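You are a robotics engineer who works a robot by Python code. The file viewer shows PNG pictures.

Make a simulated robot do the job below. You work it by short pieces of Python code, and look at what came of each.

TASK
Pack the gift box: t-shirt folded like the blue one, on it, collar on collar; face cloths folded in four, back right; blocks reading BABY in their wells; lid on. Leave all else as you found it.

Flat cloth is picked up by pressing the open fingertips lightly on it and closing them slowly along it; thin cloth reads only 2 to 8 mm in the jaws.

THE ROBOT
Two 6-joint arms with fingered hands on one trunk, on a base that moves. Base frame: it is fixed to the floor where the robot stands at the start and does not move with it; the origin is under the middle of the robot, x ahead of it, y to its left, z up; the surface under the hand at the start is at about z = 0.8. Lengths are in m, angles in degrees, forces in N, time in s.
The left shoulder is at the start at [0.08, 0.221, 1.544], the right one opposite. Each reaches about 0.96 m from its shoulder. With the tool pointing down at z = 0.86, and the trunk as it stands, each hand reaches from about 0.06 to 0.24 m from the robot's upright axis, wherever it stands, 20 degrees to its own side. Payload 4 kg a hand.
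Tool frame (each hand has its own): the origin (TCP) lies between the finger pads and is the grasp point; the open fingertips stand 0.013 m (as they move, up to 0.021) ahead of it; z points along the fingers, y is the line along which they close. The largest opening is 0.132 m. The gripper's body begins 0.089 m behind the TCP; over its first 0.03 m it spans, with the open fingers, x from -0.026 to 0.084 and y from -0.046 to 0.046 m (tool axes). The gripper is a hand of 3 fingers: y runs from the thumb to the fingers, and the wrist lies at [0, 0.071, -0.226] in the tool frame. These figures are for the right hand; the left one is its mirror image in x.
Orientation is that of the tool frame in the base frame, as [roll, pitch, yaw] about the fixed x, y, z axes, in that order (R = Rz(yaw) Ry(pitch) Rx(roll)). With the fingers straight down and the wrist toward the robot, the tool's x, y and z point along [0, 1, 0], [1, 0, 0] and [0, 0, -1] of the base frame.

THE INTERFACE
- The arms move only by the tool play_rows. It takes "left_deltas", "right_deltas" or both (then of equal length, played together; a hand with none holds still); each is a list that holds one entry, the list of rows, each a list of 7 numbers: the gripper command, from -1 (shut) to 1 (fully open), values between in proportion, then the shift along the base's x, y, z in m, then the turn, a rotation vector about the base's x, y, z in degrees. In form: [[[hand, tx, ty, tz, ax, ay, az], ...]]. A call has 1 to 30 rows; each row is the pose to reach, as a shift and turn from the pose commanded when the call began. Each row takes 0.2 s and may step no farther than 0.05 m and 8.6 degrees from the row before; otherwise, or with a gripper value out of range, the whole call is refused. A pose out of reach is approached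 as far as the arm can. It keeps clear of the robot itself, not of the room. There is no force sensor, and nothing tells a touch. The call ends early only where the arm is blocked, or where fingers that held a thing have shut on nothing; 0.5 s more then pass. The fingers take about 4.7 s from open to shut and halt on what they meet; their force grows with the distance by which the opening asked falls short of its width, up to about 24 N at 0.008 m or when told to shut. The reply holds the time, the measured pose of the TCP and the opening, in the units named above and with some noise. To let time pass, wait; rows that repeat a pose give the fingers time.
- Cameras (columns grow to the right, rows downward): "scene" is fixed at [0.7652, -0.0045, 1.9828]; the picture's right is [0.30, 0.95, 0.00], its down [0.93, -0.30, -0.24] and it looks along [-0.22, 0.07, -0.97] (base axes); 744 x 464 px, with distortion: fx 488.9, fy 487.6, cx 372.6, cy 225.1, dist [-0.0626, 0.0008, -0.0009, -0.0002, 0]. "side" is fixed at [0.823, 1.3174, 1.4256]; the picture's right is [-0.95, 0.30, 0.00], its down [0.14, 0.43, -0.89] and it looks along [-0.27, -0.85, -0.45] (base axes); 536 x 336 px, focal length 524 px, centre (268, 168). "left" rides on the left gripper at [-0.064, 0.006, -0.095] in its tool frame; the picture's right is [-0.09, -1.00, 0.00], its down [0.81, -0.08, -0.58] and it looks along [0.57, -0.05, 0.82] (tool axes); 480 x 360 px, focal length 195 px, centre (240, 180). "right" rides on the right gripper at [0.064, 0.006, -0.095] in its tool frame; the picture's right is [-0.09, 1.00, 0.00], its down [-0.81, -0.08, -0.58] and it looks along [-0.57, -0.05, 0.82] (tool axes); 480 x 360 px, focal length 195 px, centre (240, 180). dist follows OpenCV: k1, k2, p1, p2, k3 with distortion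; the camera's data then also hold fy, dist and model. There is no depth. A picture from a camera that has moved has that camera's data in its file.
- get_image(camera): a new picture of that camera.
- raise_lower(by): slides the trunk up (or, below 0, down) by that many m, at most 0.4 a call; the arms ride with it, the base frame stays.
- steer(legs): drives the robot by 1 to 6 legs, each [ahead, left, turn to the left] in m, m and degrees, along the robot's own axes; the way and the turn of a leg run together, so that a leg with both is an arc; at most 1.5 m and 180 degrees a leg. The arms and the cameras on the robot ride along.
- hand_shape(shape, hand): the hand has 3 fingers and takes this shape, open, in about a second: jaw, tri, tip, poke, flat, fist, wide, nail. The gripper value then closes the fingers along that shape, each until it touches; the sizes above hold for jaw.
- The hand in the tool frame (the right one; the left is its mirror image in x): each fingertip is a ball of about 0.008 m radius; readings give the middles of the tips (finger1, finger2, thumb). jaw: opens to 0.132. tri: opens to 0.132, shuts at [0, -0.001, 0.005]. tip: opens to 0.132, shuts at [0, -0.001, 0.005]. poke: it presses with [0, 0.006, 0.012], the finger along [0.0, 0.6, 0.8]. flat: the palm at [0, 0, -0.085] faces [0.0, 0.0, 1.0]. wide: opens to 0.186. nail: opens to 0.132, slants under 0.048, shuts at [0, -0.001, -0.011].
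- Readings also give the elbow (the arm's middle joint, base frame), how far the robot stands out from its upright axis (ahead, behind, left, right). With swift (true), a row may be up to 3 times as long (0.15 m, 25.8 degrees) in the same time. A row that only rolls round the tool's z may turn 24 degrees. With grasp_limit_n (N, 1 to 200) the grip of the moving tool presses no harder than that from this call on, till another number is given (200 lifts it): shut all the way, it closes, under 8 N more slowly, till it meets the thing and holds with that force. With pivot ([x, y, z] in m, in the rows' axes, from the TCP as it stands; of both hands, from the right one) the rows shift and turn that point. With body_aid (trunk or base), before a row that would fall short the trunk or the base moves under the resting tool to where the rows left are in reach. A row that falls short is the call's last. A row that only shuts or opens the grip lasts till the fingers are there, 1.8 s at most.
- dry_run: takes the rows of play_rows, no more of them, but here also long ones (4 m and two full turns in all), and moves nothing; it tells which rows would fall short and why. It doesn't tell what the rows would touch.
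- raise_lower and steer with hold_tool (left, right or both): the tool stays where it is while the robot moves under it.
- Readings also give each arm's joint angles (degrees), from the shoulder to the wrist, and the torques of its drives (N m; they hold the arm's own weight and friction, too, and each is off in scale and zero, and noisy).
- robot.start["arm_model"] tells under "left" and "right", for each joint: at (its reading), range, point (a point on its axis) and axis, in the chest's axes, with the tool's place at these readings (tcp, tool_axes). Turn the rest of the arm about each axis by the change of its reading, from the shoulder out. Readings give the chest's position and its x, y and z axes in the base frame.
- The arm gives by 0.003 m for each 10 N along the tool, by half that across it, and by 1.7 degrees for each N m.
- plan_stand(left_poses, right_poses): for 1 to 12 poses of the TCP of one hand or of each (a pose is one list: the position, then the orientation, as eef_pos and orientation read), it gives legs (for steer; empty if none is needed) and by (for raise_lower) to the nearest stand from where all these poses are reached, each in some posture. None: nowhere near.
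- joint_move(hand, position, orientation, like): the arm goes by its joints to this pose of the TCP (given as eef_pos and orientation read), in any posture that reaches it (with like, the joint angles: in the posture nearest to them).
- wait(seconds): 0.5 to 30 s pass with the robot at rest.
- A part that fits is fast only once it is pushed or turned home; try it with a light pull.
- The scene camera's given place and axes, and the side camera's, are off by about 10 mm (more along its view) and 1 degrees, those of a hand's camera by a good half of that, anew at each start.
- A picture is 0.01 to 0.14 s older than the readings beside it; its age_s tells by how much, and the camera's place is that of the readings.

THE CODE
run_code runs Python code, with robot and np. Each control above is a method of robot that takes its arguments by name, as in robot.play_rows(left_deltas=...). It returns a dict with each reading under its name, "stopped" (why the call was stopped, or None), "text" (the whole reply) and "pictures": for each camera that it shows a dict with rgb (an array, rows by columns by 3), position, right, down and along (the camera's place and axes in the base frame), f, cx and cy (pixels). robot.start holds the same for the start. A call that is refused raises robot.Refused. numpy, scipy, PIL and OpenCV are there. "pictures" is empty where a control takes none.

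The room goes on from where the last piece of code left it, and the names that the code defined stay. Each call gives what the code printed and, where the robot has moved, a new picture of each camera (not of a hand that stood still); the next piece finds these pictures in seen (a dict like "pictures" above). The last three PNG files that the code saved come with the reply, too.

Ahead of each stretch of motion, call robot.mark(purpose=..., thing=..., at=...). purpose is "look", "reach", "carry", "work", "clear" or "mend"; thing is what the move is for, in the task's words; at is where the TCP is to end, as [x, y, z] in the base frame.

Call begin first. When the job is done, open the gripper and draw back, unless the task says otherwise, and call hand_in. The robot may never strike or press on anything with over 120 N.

Request:
begin()

```text
The code runs in /workdir/runs/start0.
clock: 0.0
left_eef_pos: [0.6005, 0.2218, 0.918]
left_orientation: [-179.9, 0.0, 89.9]
left_finger_gap: 0.1319
left_shape: jaw
left_fingertips: [[-0.0125, 0.0739, 0.0052], [0.0121, 0.0737, 0.0052], [-0.0007, -0.0757, 0.0035]]
left_joint angles: [0.0, 40.3, 0.0, 32.6, -0.1, -112.8, -0.1]
left_joint torques: [0.32, 20.67, -0.47, 6.39, -0.04, -0.54, 0.24]
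left_elbow: [0.352, 0.221, 1.283]
right_eef_pos: [0.5604, -0.056, 0.9195]
right_orientation: [-180.0, -0.1, 90.0]
right_finger_gap: 0.1319
right_shape: jaw
right_fingertips: [[0.0119, 0.0745, 0.0051], [-0.0125, 0.0737, 0.0047], [0.0, -0.0749, 0.0043]]
right_joint angles: [-16.7, 34.8, 0.0, 42.8, 11.8, -115.7, 18.1]
right_joint torques: [0.25, 26.81, 0.63, 10.35, 0.19, -0.14, 0.13]
right_elbow: [0.315, -0.15, 1.258]
trunk travel left (down, up): [-0.796, 0.044]
robot x, y, heading: [-0.0011, 0.0023, 0.1]
stands out: [0.73, 0.29, 0.29, 0.31]
chest position: [0.0053, 0.0007, 1.5438]
chest axes: [[1.0, 0.0, -0.0035], [0.0, 1.0, -0.0004], [0.0035, 0.0004, 1.0]]
at 0 s; pictures: scene, right, left, side
```

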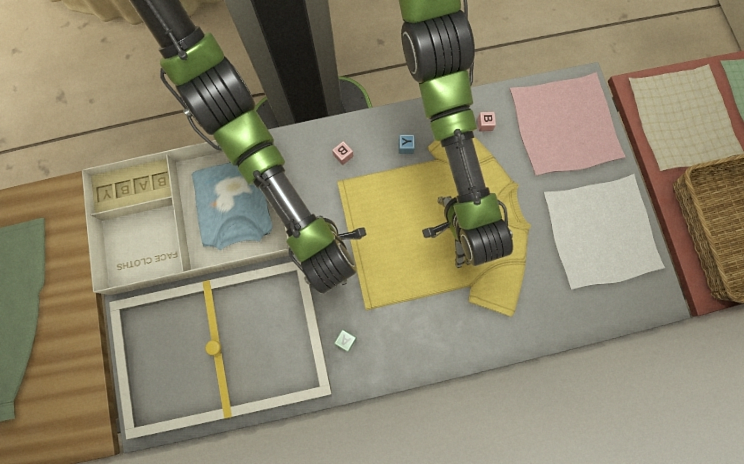

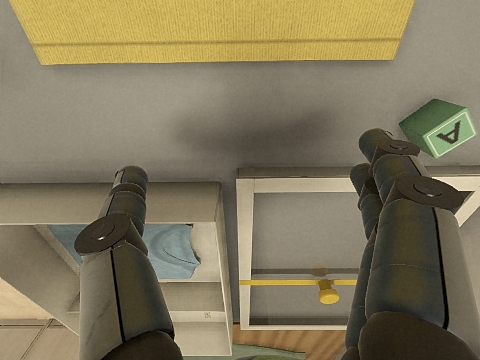

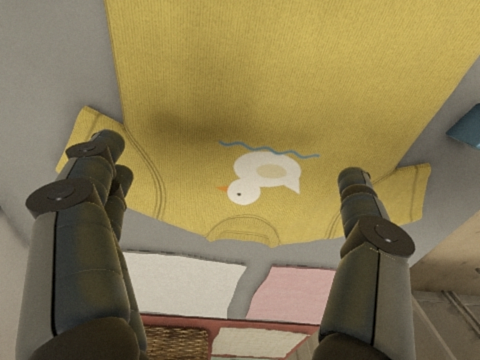

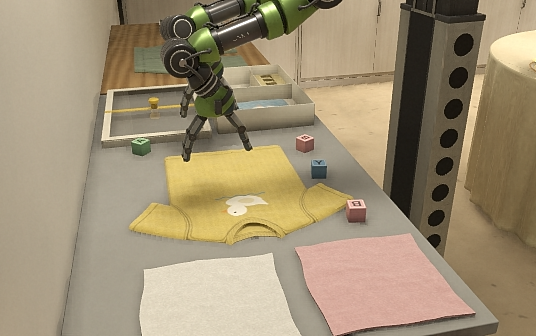

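```python
import cv2, json
from PIL import Image
S=robot.start
print(S.keys())
for k,p in S['pictures'].items():
    print(k,{a:(b if a!='rgb' else b.shape) for a,b in p.items()})
print(S['arm_model'])
def crop(p,box,sc,name):
    im=Image.fromarray(p['rgb']).crop(box); im=im.resize((int(im.width*sc),int(im.height*sc)),Image.BICUBIC); im.save(name)
sc=S['pictures']['scene']
crop(sc,(70,130,350,450),3.5,'a.png')
crop(sc,(320,50,700,360),3,'b.png')
crop(S['pictures']['side'],(80,40,500,336),3,'c.png')
```

```text
dict_keys(['stopped', 'text', 'clock', 'left_eef_pos', 'left_orientation', 'left_finger_gap', 'left_shape', 'left_fingertips', 'left_joint angles', 'left_joint torques', 'left_elbow', 'right_eef_pos', 'right_orientation', 'right_finger_gap', 'right_shape', 'right_fingertips', 'right_joint angles', 'right_joint torques', 'right_elbow', 'trunk travel left (down, up)', 'robot x, y, heading', 'stands out', 'chest position', 'chest axes', 'pictures', 'arm_model'])
scene {'position': array([ 0.7652, -0.0045,  1.9828]), 'right': array([0.3037, 0.9528, 0.    ]), 'down': array([ 0.9259, -0.2952, -0.2356]), 'along': array([-0.2244,  0.0715, -0.9719]), 'f': 488.9, 'cx': 372.6, 'cy': 225.1, 'fy': 487.6, 'dist': array([-0.0626,  0.0008, -0.0009, -0.0002,  0.    ]), 'model': 'radial', 'age_s': 0.111, 'rgb': (464, 744, 3)}
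right {'position': array([0.5669, 0.0079, 1.0151]), 'right': array([ 9.956e-01, -9.300e-02, -8.000e-04]), 'down': array([-0.0757, -0.8147,  0.5748]), 'along': array([-0.0541, -0.5722, -0.8182]), 'f': 195.4, 'cx': 240.0, 'cy': 180.0, 'age_s': 0.04, 'rgb': (360, 480, 3)}
left {'position': array([0.6063, 0.1585, 1.0131]), 'right': array([-0.9959, -0.0911,  0.0016]), 'down': array([-0.0736,  0.8145,  0.5754]), 'along': array([-0.0537,  0.573 , -0.8178]), 'f': 195.4, 'cx': 240.0, 'cy': 180.0, 'age_s': 0.034, 'rgb': (360, 480, 3)}
side {'position': array([0.823 , 1.3174, 1.4256]), 'right': array([-0.9524,  0.3048,  0.    ]), 'down': array([ 0.1362,  0.4255, -0.8947]), 'along': array([-0.2727, -0.8521, -0.4468]), 'f': 524.3, 'cx': 268.0, 'cy': 168.0, 'age_s': 0.117, 'rgb': (336, 536, 3)}
{'left': {'at': [0.02, 40.33, 0.0, 32.62, -0.11, -112.8, -0.06], 'range': [[-107.0, 107.0], [-66.0, 124.0], [0.0, 0.0], [2.0, 147.0], [-164.0, 164.0], [-115.0, 115.0], [-172.0, 172.0]], 'point': [[0.0743, 0.2201, 0.1041], [0.0747, 0.2201, 0.0005], [0.1478, 0.2202, -0.085], [0.3472, 0.2204, -0.2599], [0.4409, 0.2204, -0.3279], [0.6635, 0.2206, -0.3953], [0.6188, 0.2207, -0.4492]], 'axis': [[-0.0035, -0.0004, 1.0], [0.0004, -1.0, -0.0004], [0.0, 0.0, 0.0], [0.0004, -1.0, -0.0004], [-0.9571, -0.0005, 0.2899], [-0.0001, -1.0, -0.0022], [0.6382, -0.0018, 0.7699]], 'slides': [False, False, False, False, False, False, False], 'tcp': [0.5941, 0.221, -0.6214], 'tool_axes': [[0.0009, 1.0, 0.0016], [1.0, -0.0009, 0.006], [0.006, 0.0016, -1.0]]}, 'right': {'at': [-16.69, 34.84, 0.0, 42.77, 11.83, -115.71, 18.1], 'range': [[-107.0, 107.0], [-66.0, 124.0], [0.0, 0.0], [2.0, 147.0], [-164.0, 164.0], [-115.0, 115.0], [-172.0, 172.0]], 'point': [[0.0743, -0.2216, 0.1039], [0.0747, -0.2215, 0.0003], [0.1365, -0.203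, -0.0918], [0.3107, -0.1509, -0.2849], [0.4055, -0.1225, -0.3451], [0.6232, -0.0573, -0.3942], [0.5786, -0.0572, -0.4482]], 'axis': [[0.0035, 0.0004, -1.0], [0.2872, -0.9579, 0.0006], [0.0, 0.0, 0.0], [0.2872, -0.9579, 0.0006], [0.9363, 0.2806, -0.2112], [0.2397, -0.9501, -0.1998], [-0.6374, 0.0012, -0.7705]], 'slides': [False, False, False, False, False, False, False], 'tcp': [0.5541, -0.0569, -0.6203], 'tool_axes': [[-0.0004, 1.0, 0.0019], [1.0, 0.0004, 0.007], [0.007, 0.0019, -1.0]]}}
at 0 s; pictures: a.png, b.png, c.png
```

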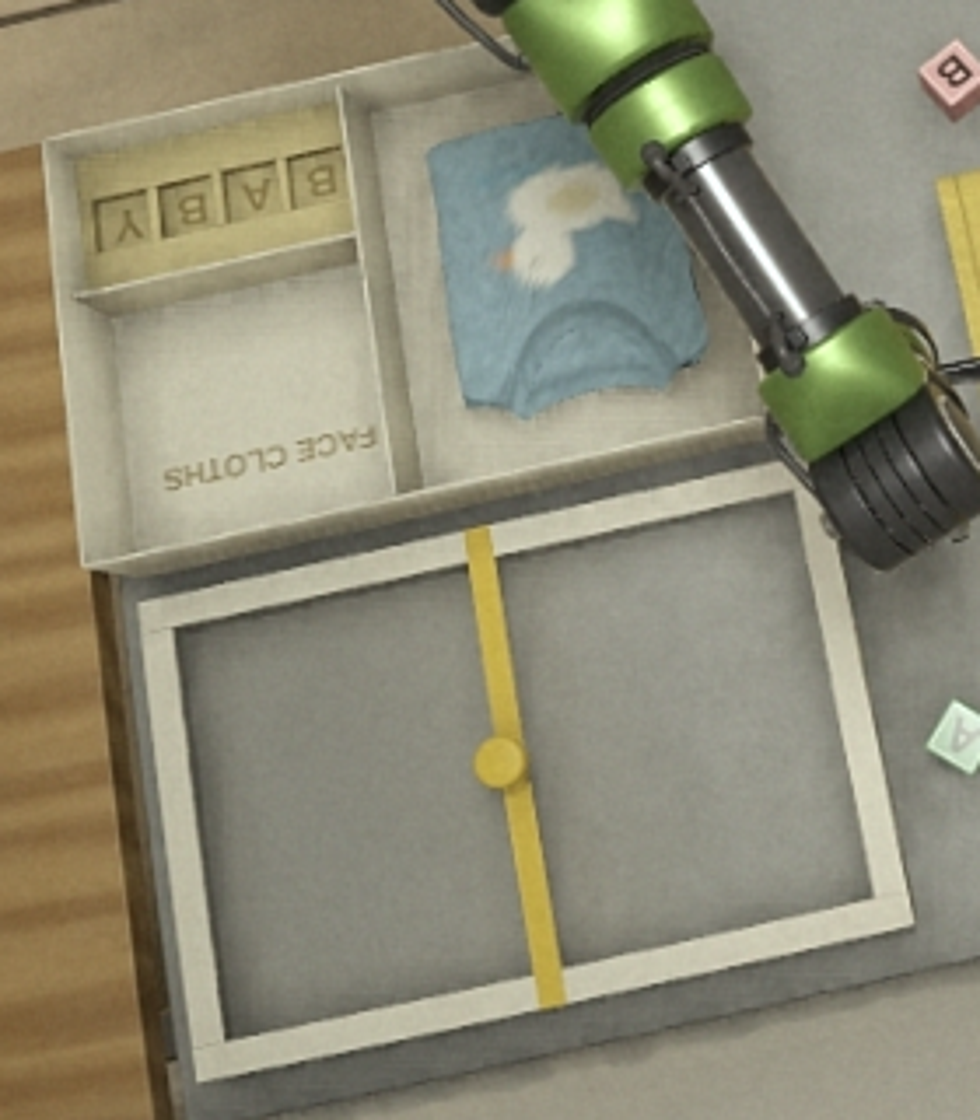

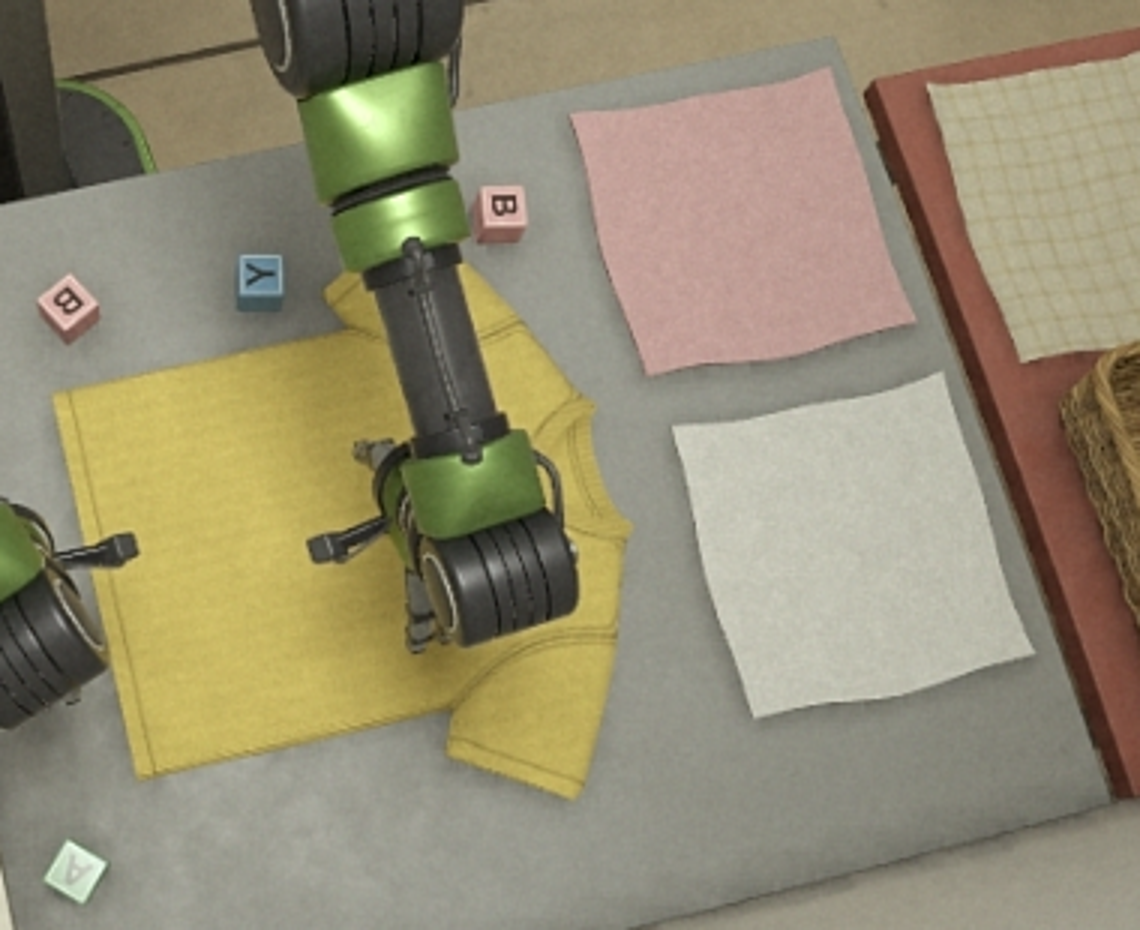

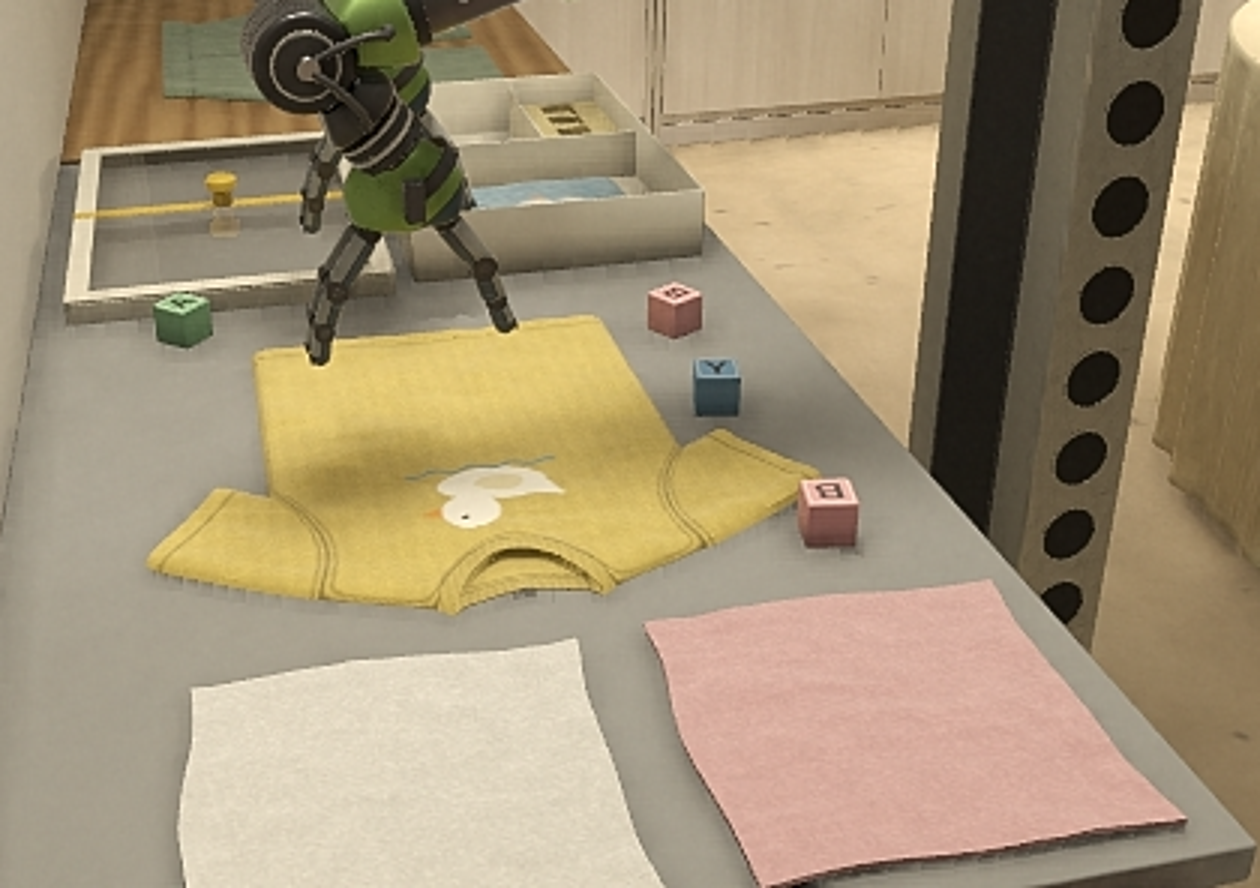

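```python
from scipy.spatial.transform import Rotation as Rot
from PIL import ImageDraw
np.set_printoptions(precision=4,suppress=True,linewidth=150)
def camR(p): return np.array([p['right'],p['down'],p['along']],float)
def proj(p,X):
    X=np.asarray(X,float); c=(X-p['position'])@camR(p).T
    x=c[...,0]/c[...,2]; y=c[...,1]/c[...,2]
    if 'dist' in p:
        k1,k2,p1,p2,k3=p['dist']; r2=x*x+y*y; d=1+k1*r2+k2*r2**2+k3*r2**3
        x,y=x*d+2*p1*x*y+p2*(r2+2*x*x), y*d+p1*(r2+2*y*y)+2*p2*x*y
    return np.stack([p['f']*x+p['cx'],p.get('fy',p['f'])*y+p['cy']],-1)
def ray(p,uv):
    K=np.array([[p['f'],0,p['cx']],[0,p.get('fy',p['f']),p['cy']],[0,0,1]],float)
    n=cv2.undistortPoints(np.array(uv,float).reshape(-1,1,2),K,np.array(p.get('dist',np.zeros(5)),float)).reshape(-1,2)
    d=np.c_[n,np.ones(len(n))]@camR(p); return d/np.linalg.norm(d,axis=1,keepdims=True)
def bp(p,uv,z=0.8):
    d=ray(p,uv); t=(z-p['position'][2])/d[:,2]; r=p['position']+d*t[:,None]; return r if len(r)>1 else r[0]
def tri(obs):
    A=np.zeros((3,3));b=np.zeros(3)
    for p,uv in obs:
        d=ray(p,uv)[0];M=np.eye(3)-np.outer(d,d);A+=M;b+=M@p['position']
    X=np.linalg.solve(A,b); return X,[np.round(proj(p,X)-uv,1) for p,uv in obs]
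def ortho(p,xr,yr,z=0.8,res=0.001,name=None,grid=0.05):
    # up = +x, left = +y
    xs=np.arange(xr[1],xr[0],-res); ys=np.arange(yr[1],yr[0],-res)
    Y,X=np.meshgrid(ys,xs); P=np.stack([X,Y,np.full_like(X,z)],-1)
    uv=proj(p,P).astype(np.float32)
    dep=(P-p['position'])@np.array(p['along']); uv[dep<0.01]=-10
    im=cv2.remap(p['rgb'],uv[...,0],uv[...,1],cv2.INTER_CUBIC)
    I=Image.fromarray(im)
    if grid:
        d=ImageDraw.Draw(I,'RGBA')
        for x in np.arange(np.ceil(xr[0]/grid)*grid,xr[1],grid):
            r=(xr[1]-x)/res; d.line([(0,r),(I.width,r)],fill=(255,0,0,60)); d.text((2,r),f'{x:.2f}',fill=(200,0,0,255))
        for y in np.arange(np.ceil(yr[0]/grid)*grid,yr[1],grid):
            c=(yr[1]-y)/res; d.line([(c,0),(c,I.height)],fill=(255,0,0,60)); d.text((c+2,2),f'{y:.2f}',fill=(200,0,0,255))
    if name: I.save(name)
    return I
P0=S['pictures']
ortho(P0['scene'],(0.15,0.95),(-0.75,0.8),name='a.png');
ortho(P0['left'],(0.25,0.9),(0.0,0.8),res=0.0008,name='b.png');
ortho(P0['right'],(0.25,0.9),(-0.6,0.15),res=0.0008,name='c.png');
```

```text
at 0 s; pictures: a.png, b.png, c.png
```

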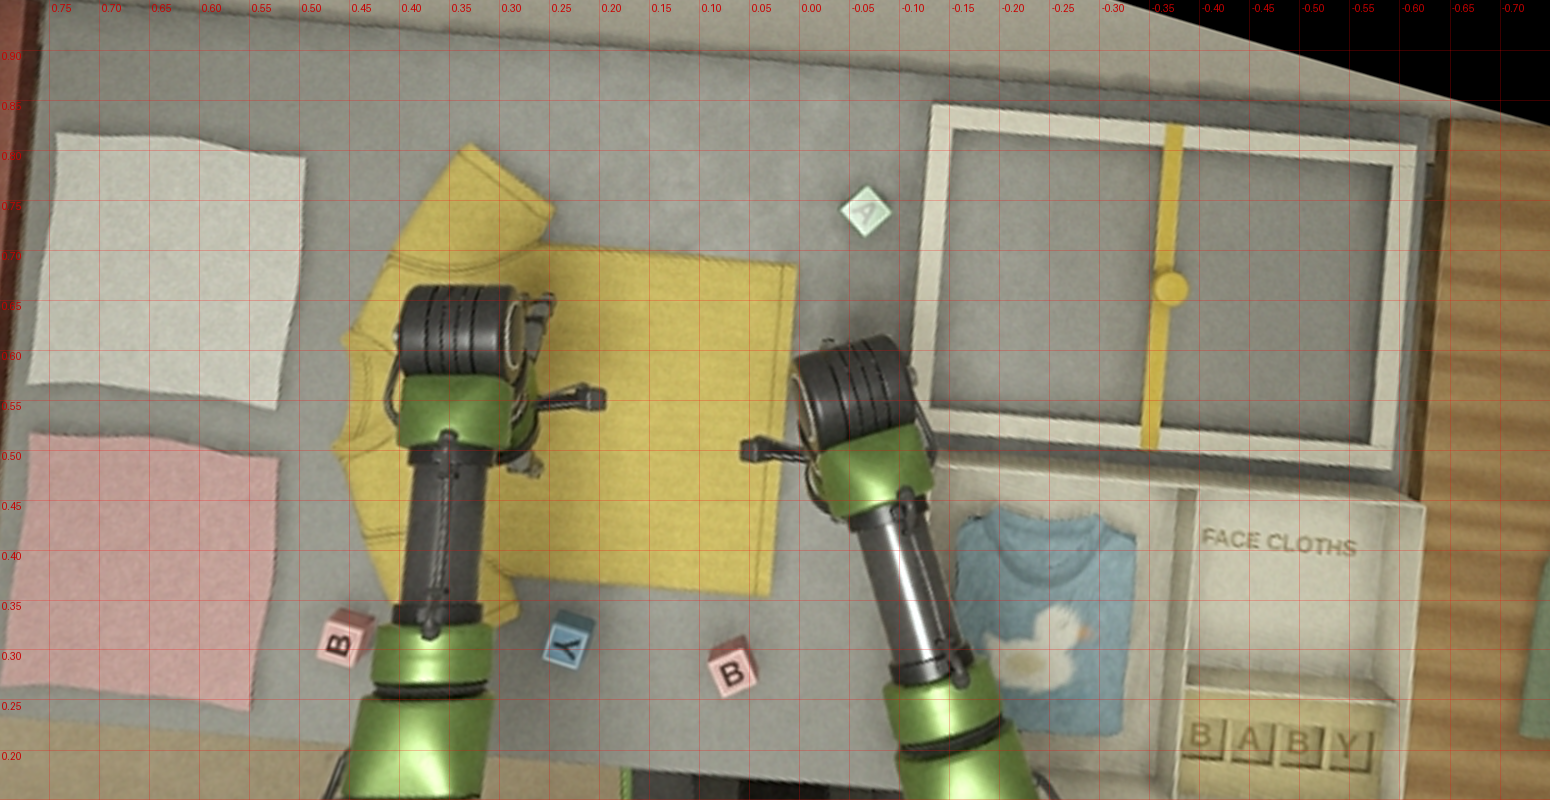

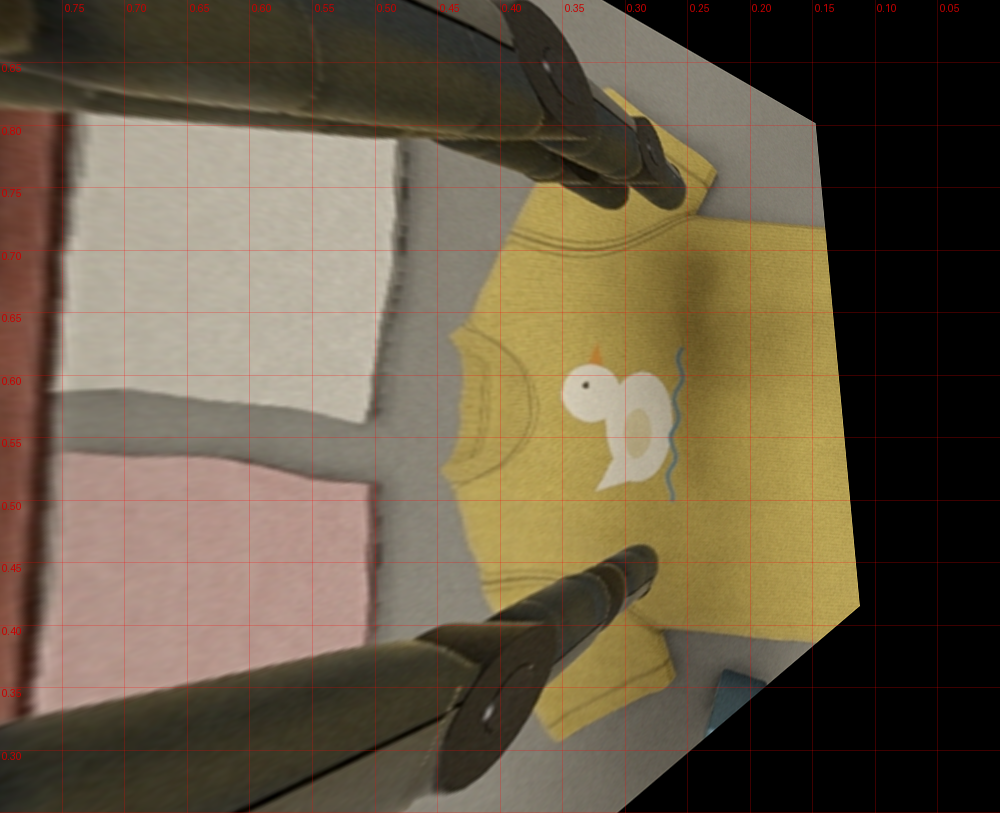

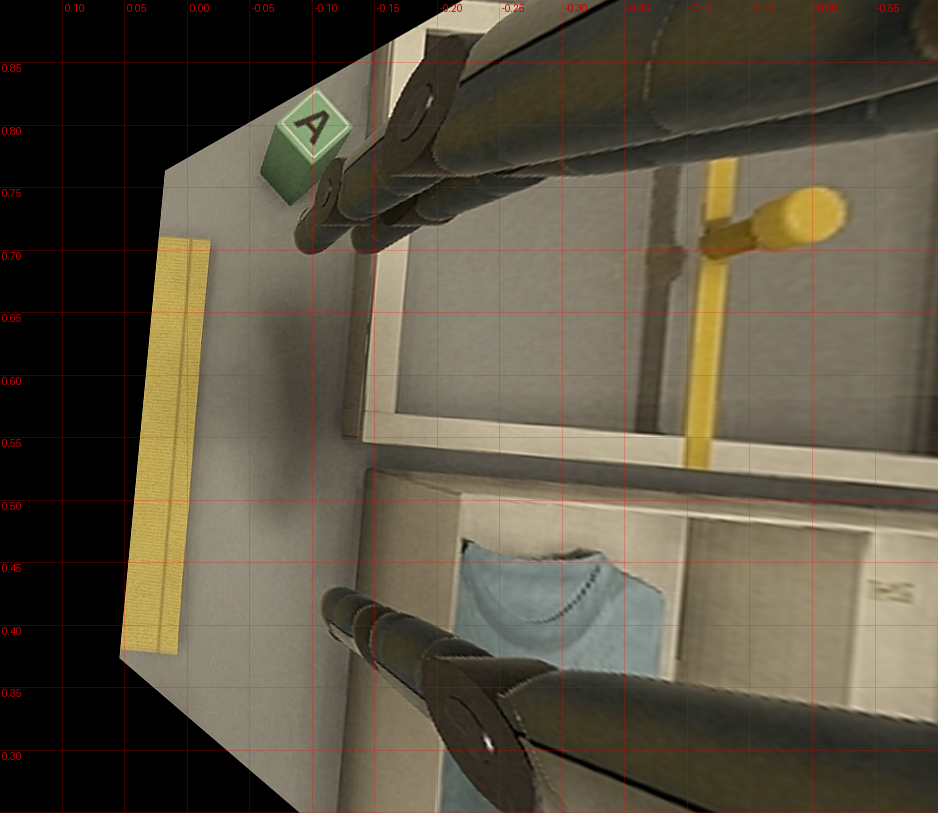

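```python
def snap(cam,n=4):
    ims=[]
    for i in range(n):
        r=robot.get_image(camera=cam); p=r['pictures'][cam]; ims.append(p['rgb'].astype(float))
    p=dict(p); p['rgb']=np.clip(np.mean(ims,0)+.5,0,255).astype(np.uint8); return p
A0={c:snap(c,5) for c in ['scene','side','left','right']}
def zoom(p,box,sc,name,step=20,pts=None):
    im=Image.fromarray(p['rgb']).crop(box); im=im.resize((int(im.width*sc),int(im.height*sc)),Image.BICUBIC)
    d=ImageDraw.Draw(im,'RGBA')
    if step:
        for u in range(int(np.ceil(box[0]/step)*step),box[2],step):
            c=(u-box[0]+.5)*sc; d.line([(c,0),(c,im.height)],fill=(255,0,0,45)); d.text((c+2,2),str(u),fill=(255,0,0,255))
        for v in range(int(np.ceil(box[1]/step)*step),box[3],step):
            c=(v-box[1]+.5)*sc; d.line([(0,c),(im.width,c)],fill=(255,0,0,45)); d.text((2,c+2),str(v),fill=(255,0,0,255))
    if pts is not None:
        for u,v in np.reshape(pts,(-1,2)):
            x=(u-box[0]+.5)*sc;y=(v-box[1]+.5)*sc; d.ellipse([x-3,y-3,x+3,y+3],outline=(0,0,255,255),width=2)
    im.save(name)
zoom(A0['right'],(0,0,480,360),3,'a.png')
zoom(A0['left'],(0,0,480,360),3,'b.png')
zoom(A0['side'],(80,50,500,336),3.5,'c.png')
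```

```text
at 0 s; pictures: a.png, b.png, c.png
```

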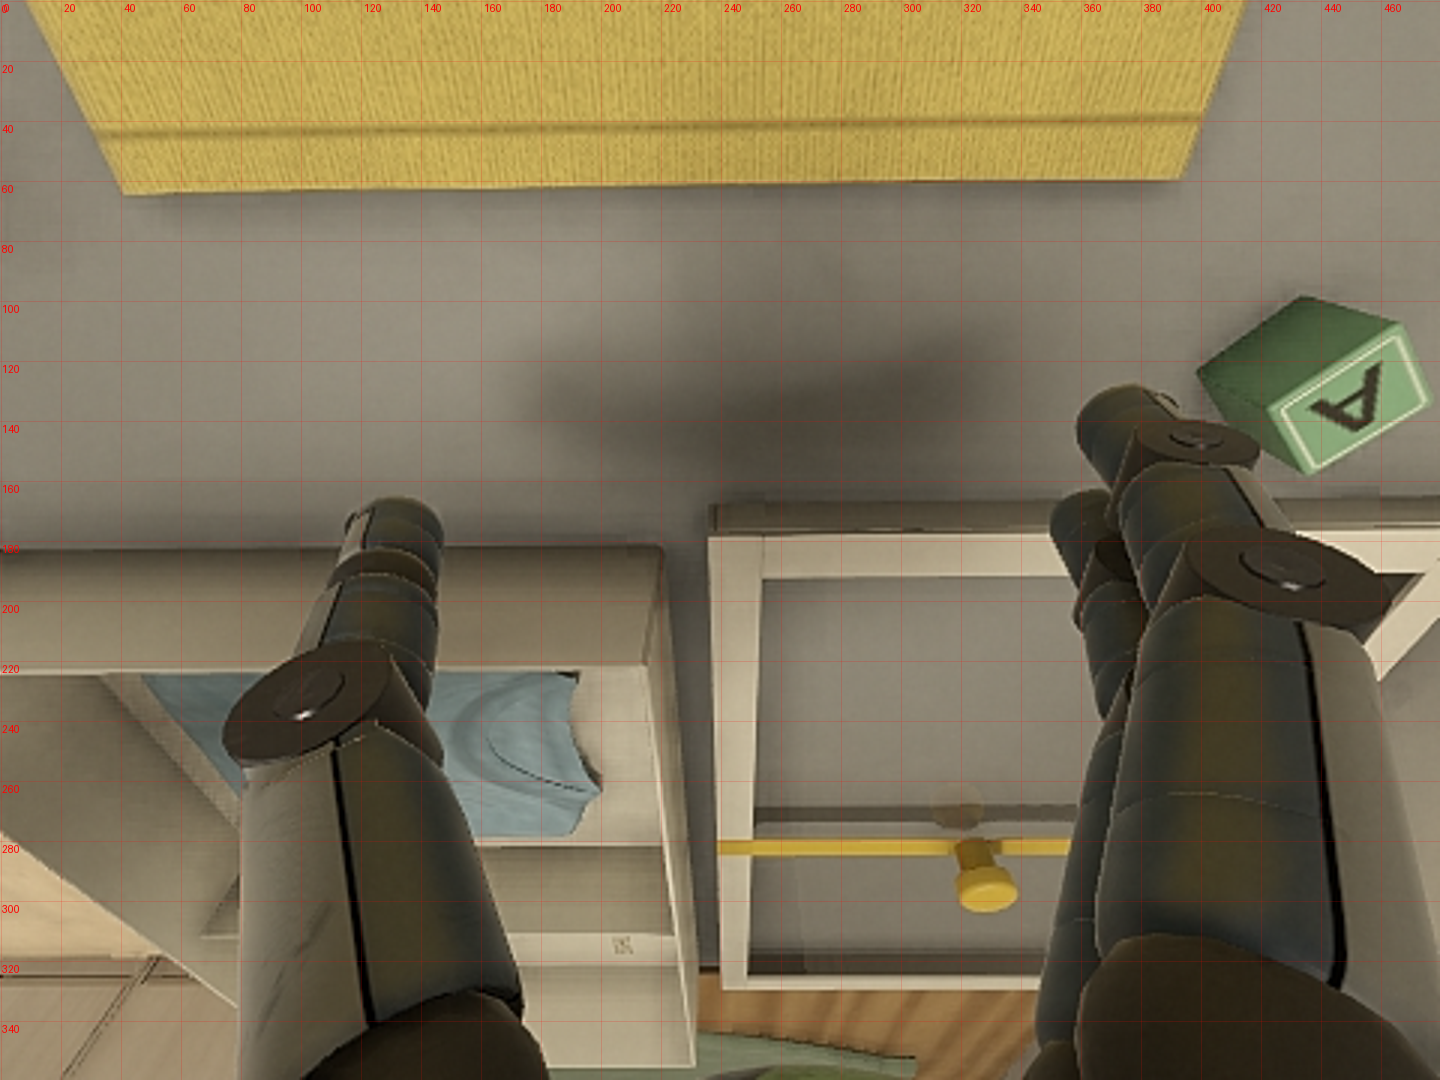

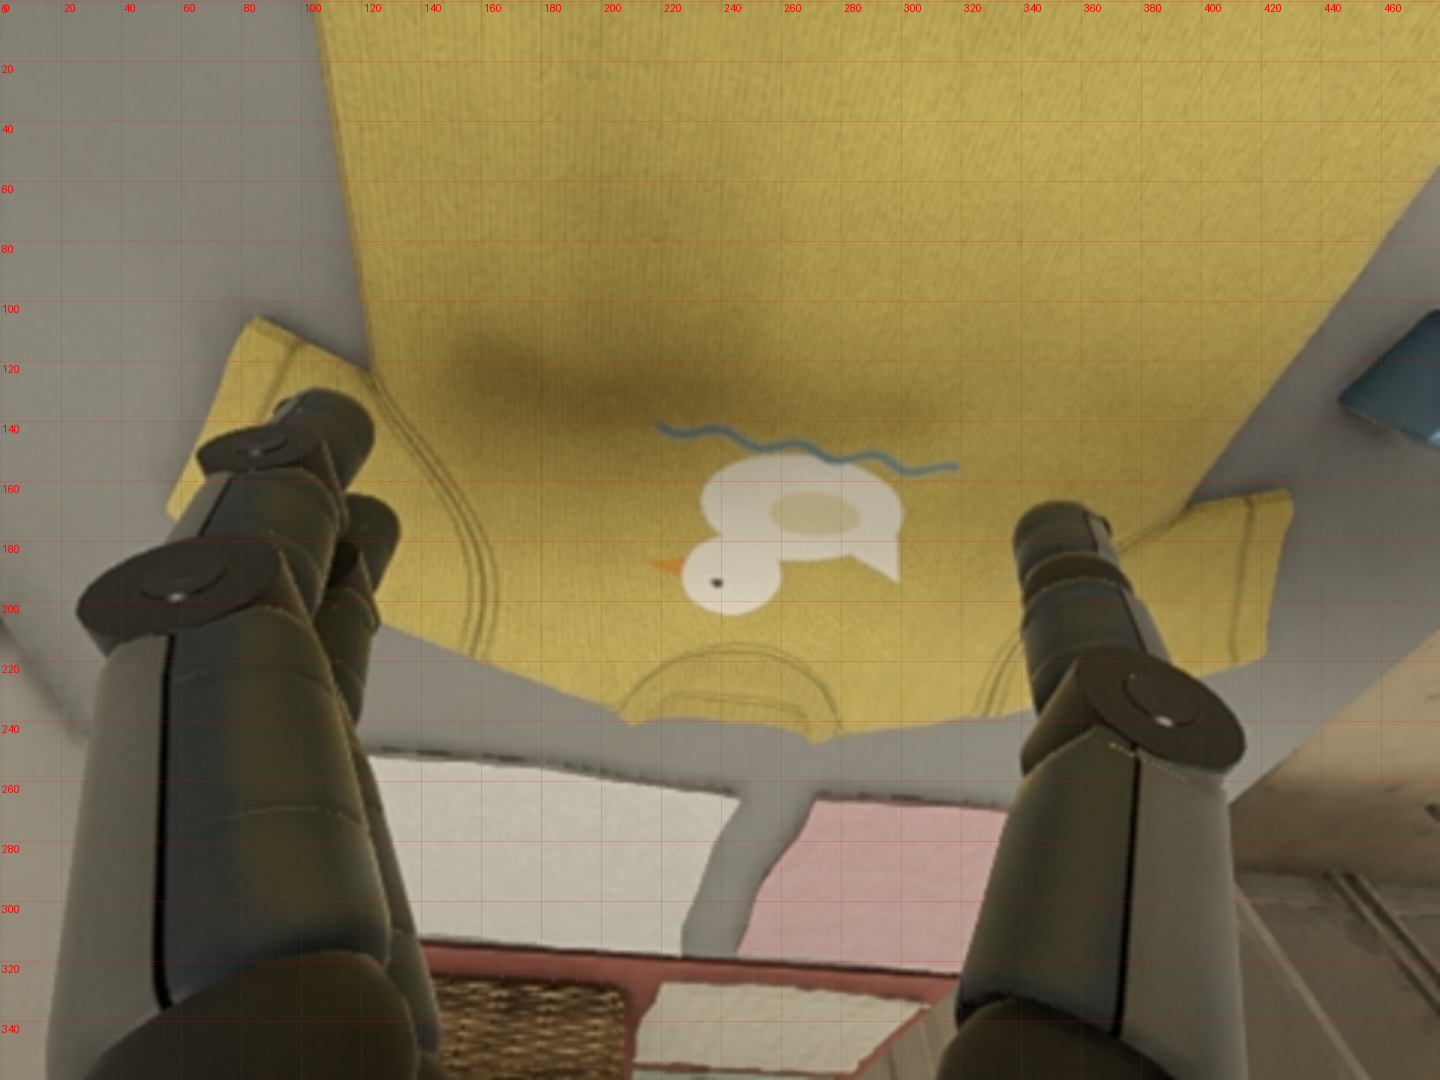

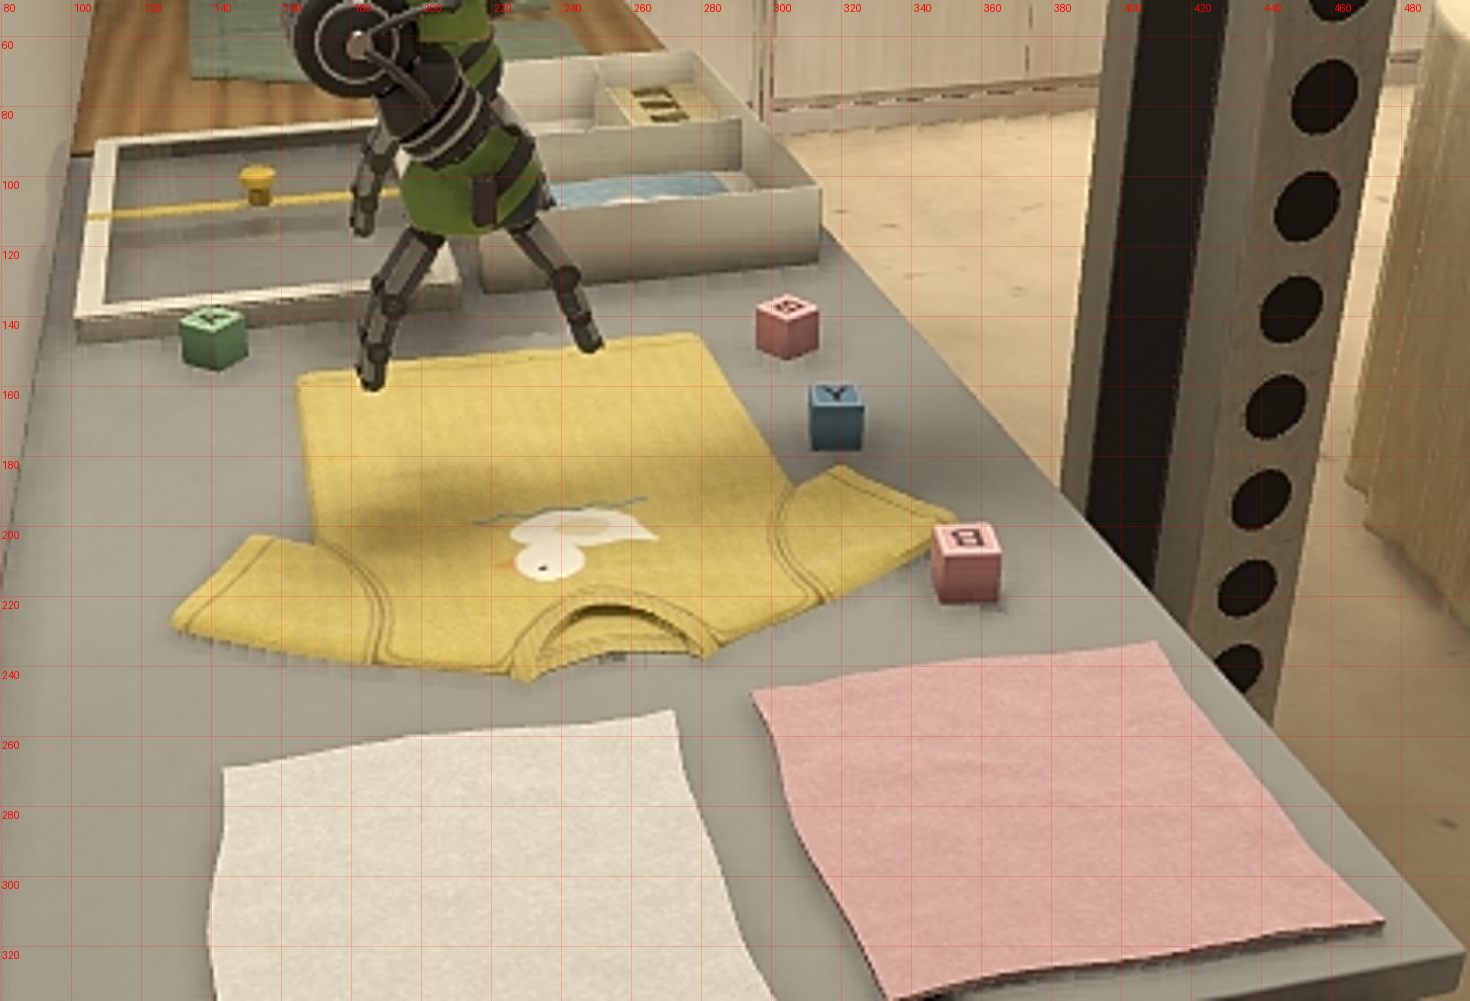

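```python
zoom(A0['scene'],(70,140,370,450),4,'a.png')
zoom(A0['scene'],(320,60,680,360),4,'b.png')
zoom(A0['scene'],(170,150,300,270),9,'c.png',step=0)
```

```text
at 0 s; pictures: a.png, b.png, c.png
```

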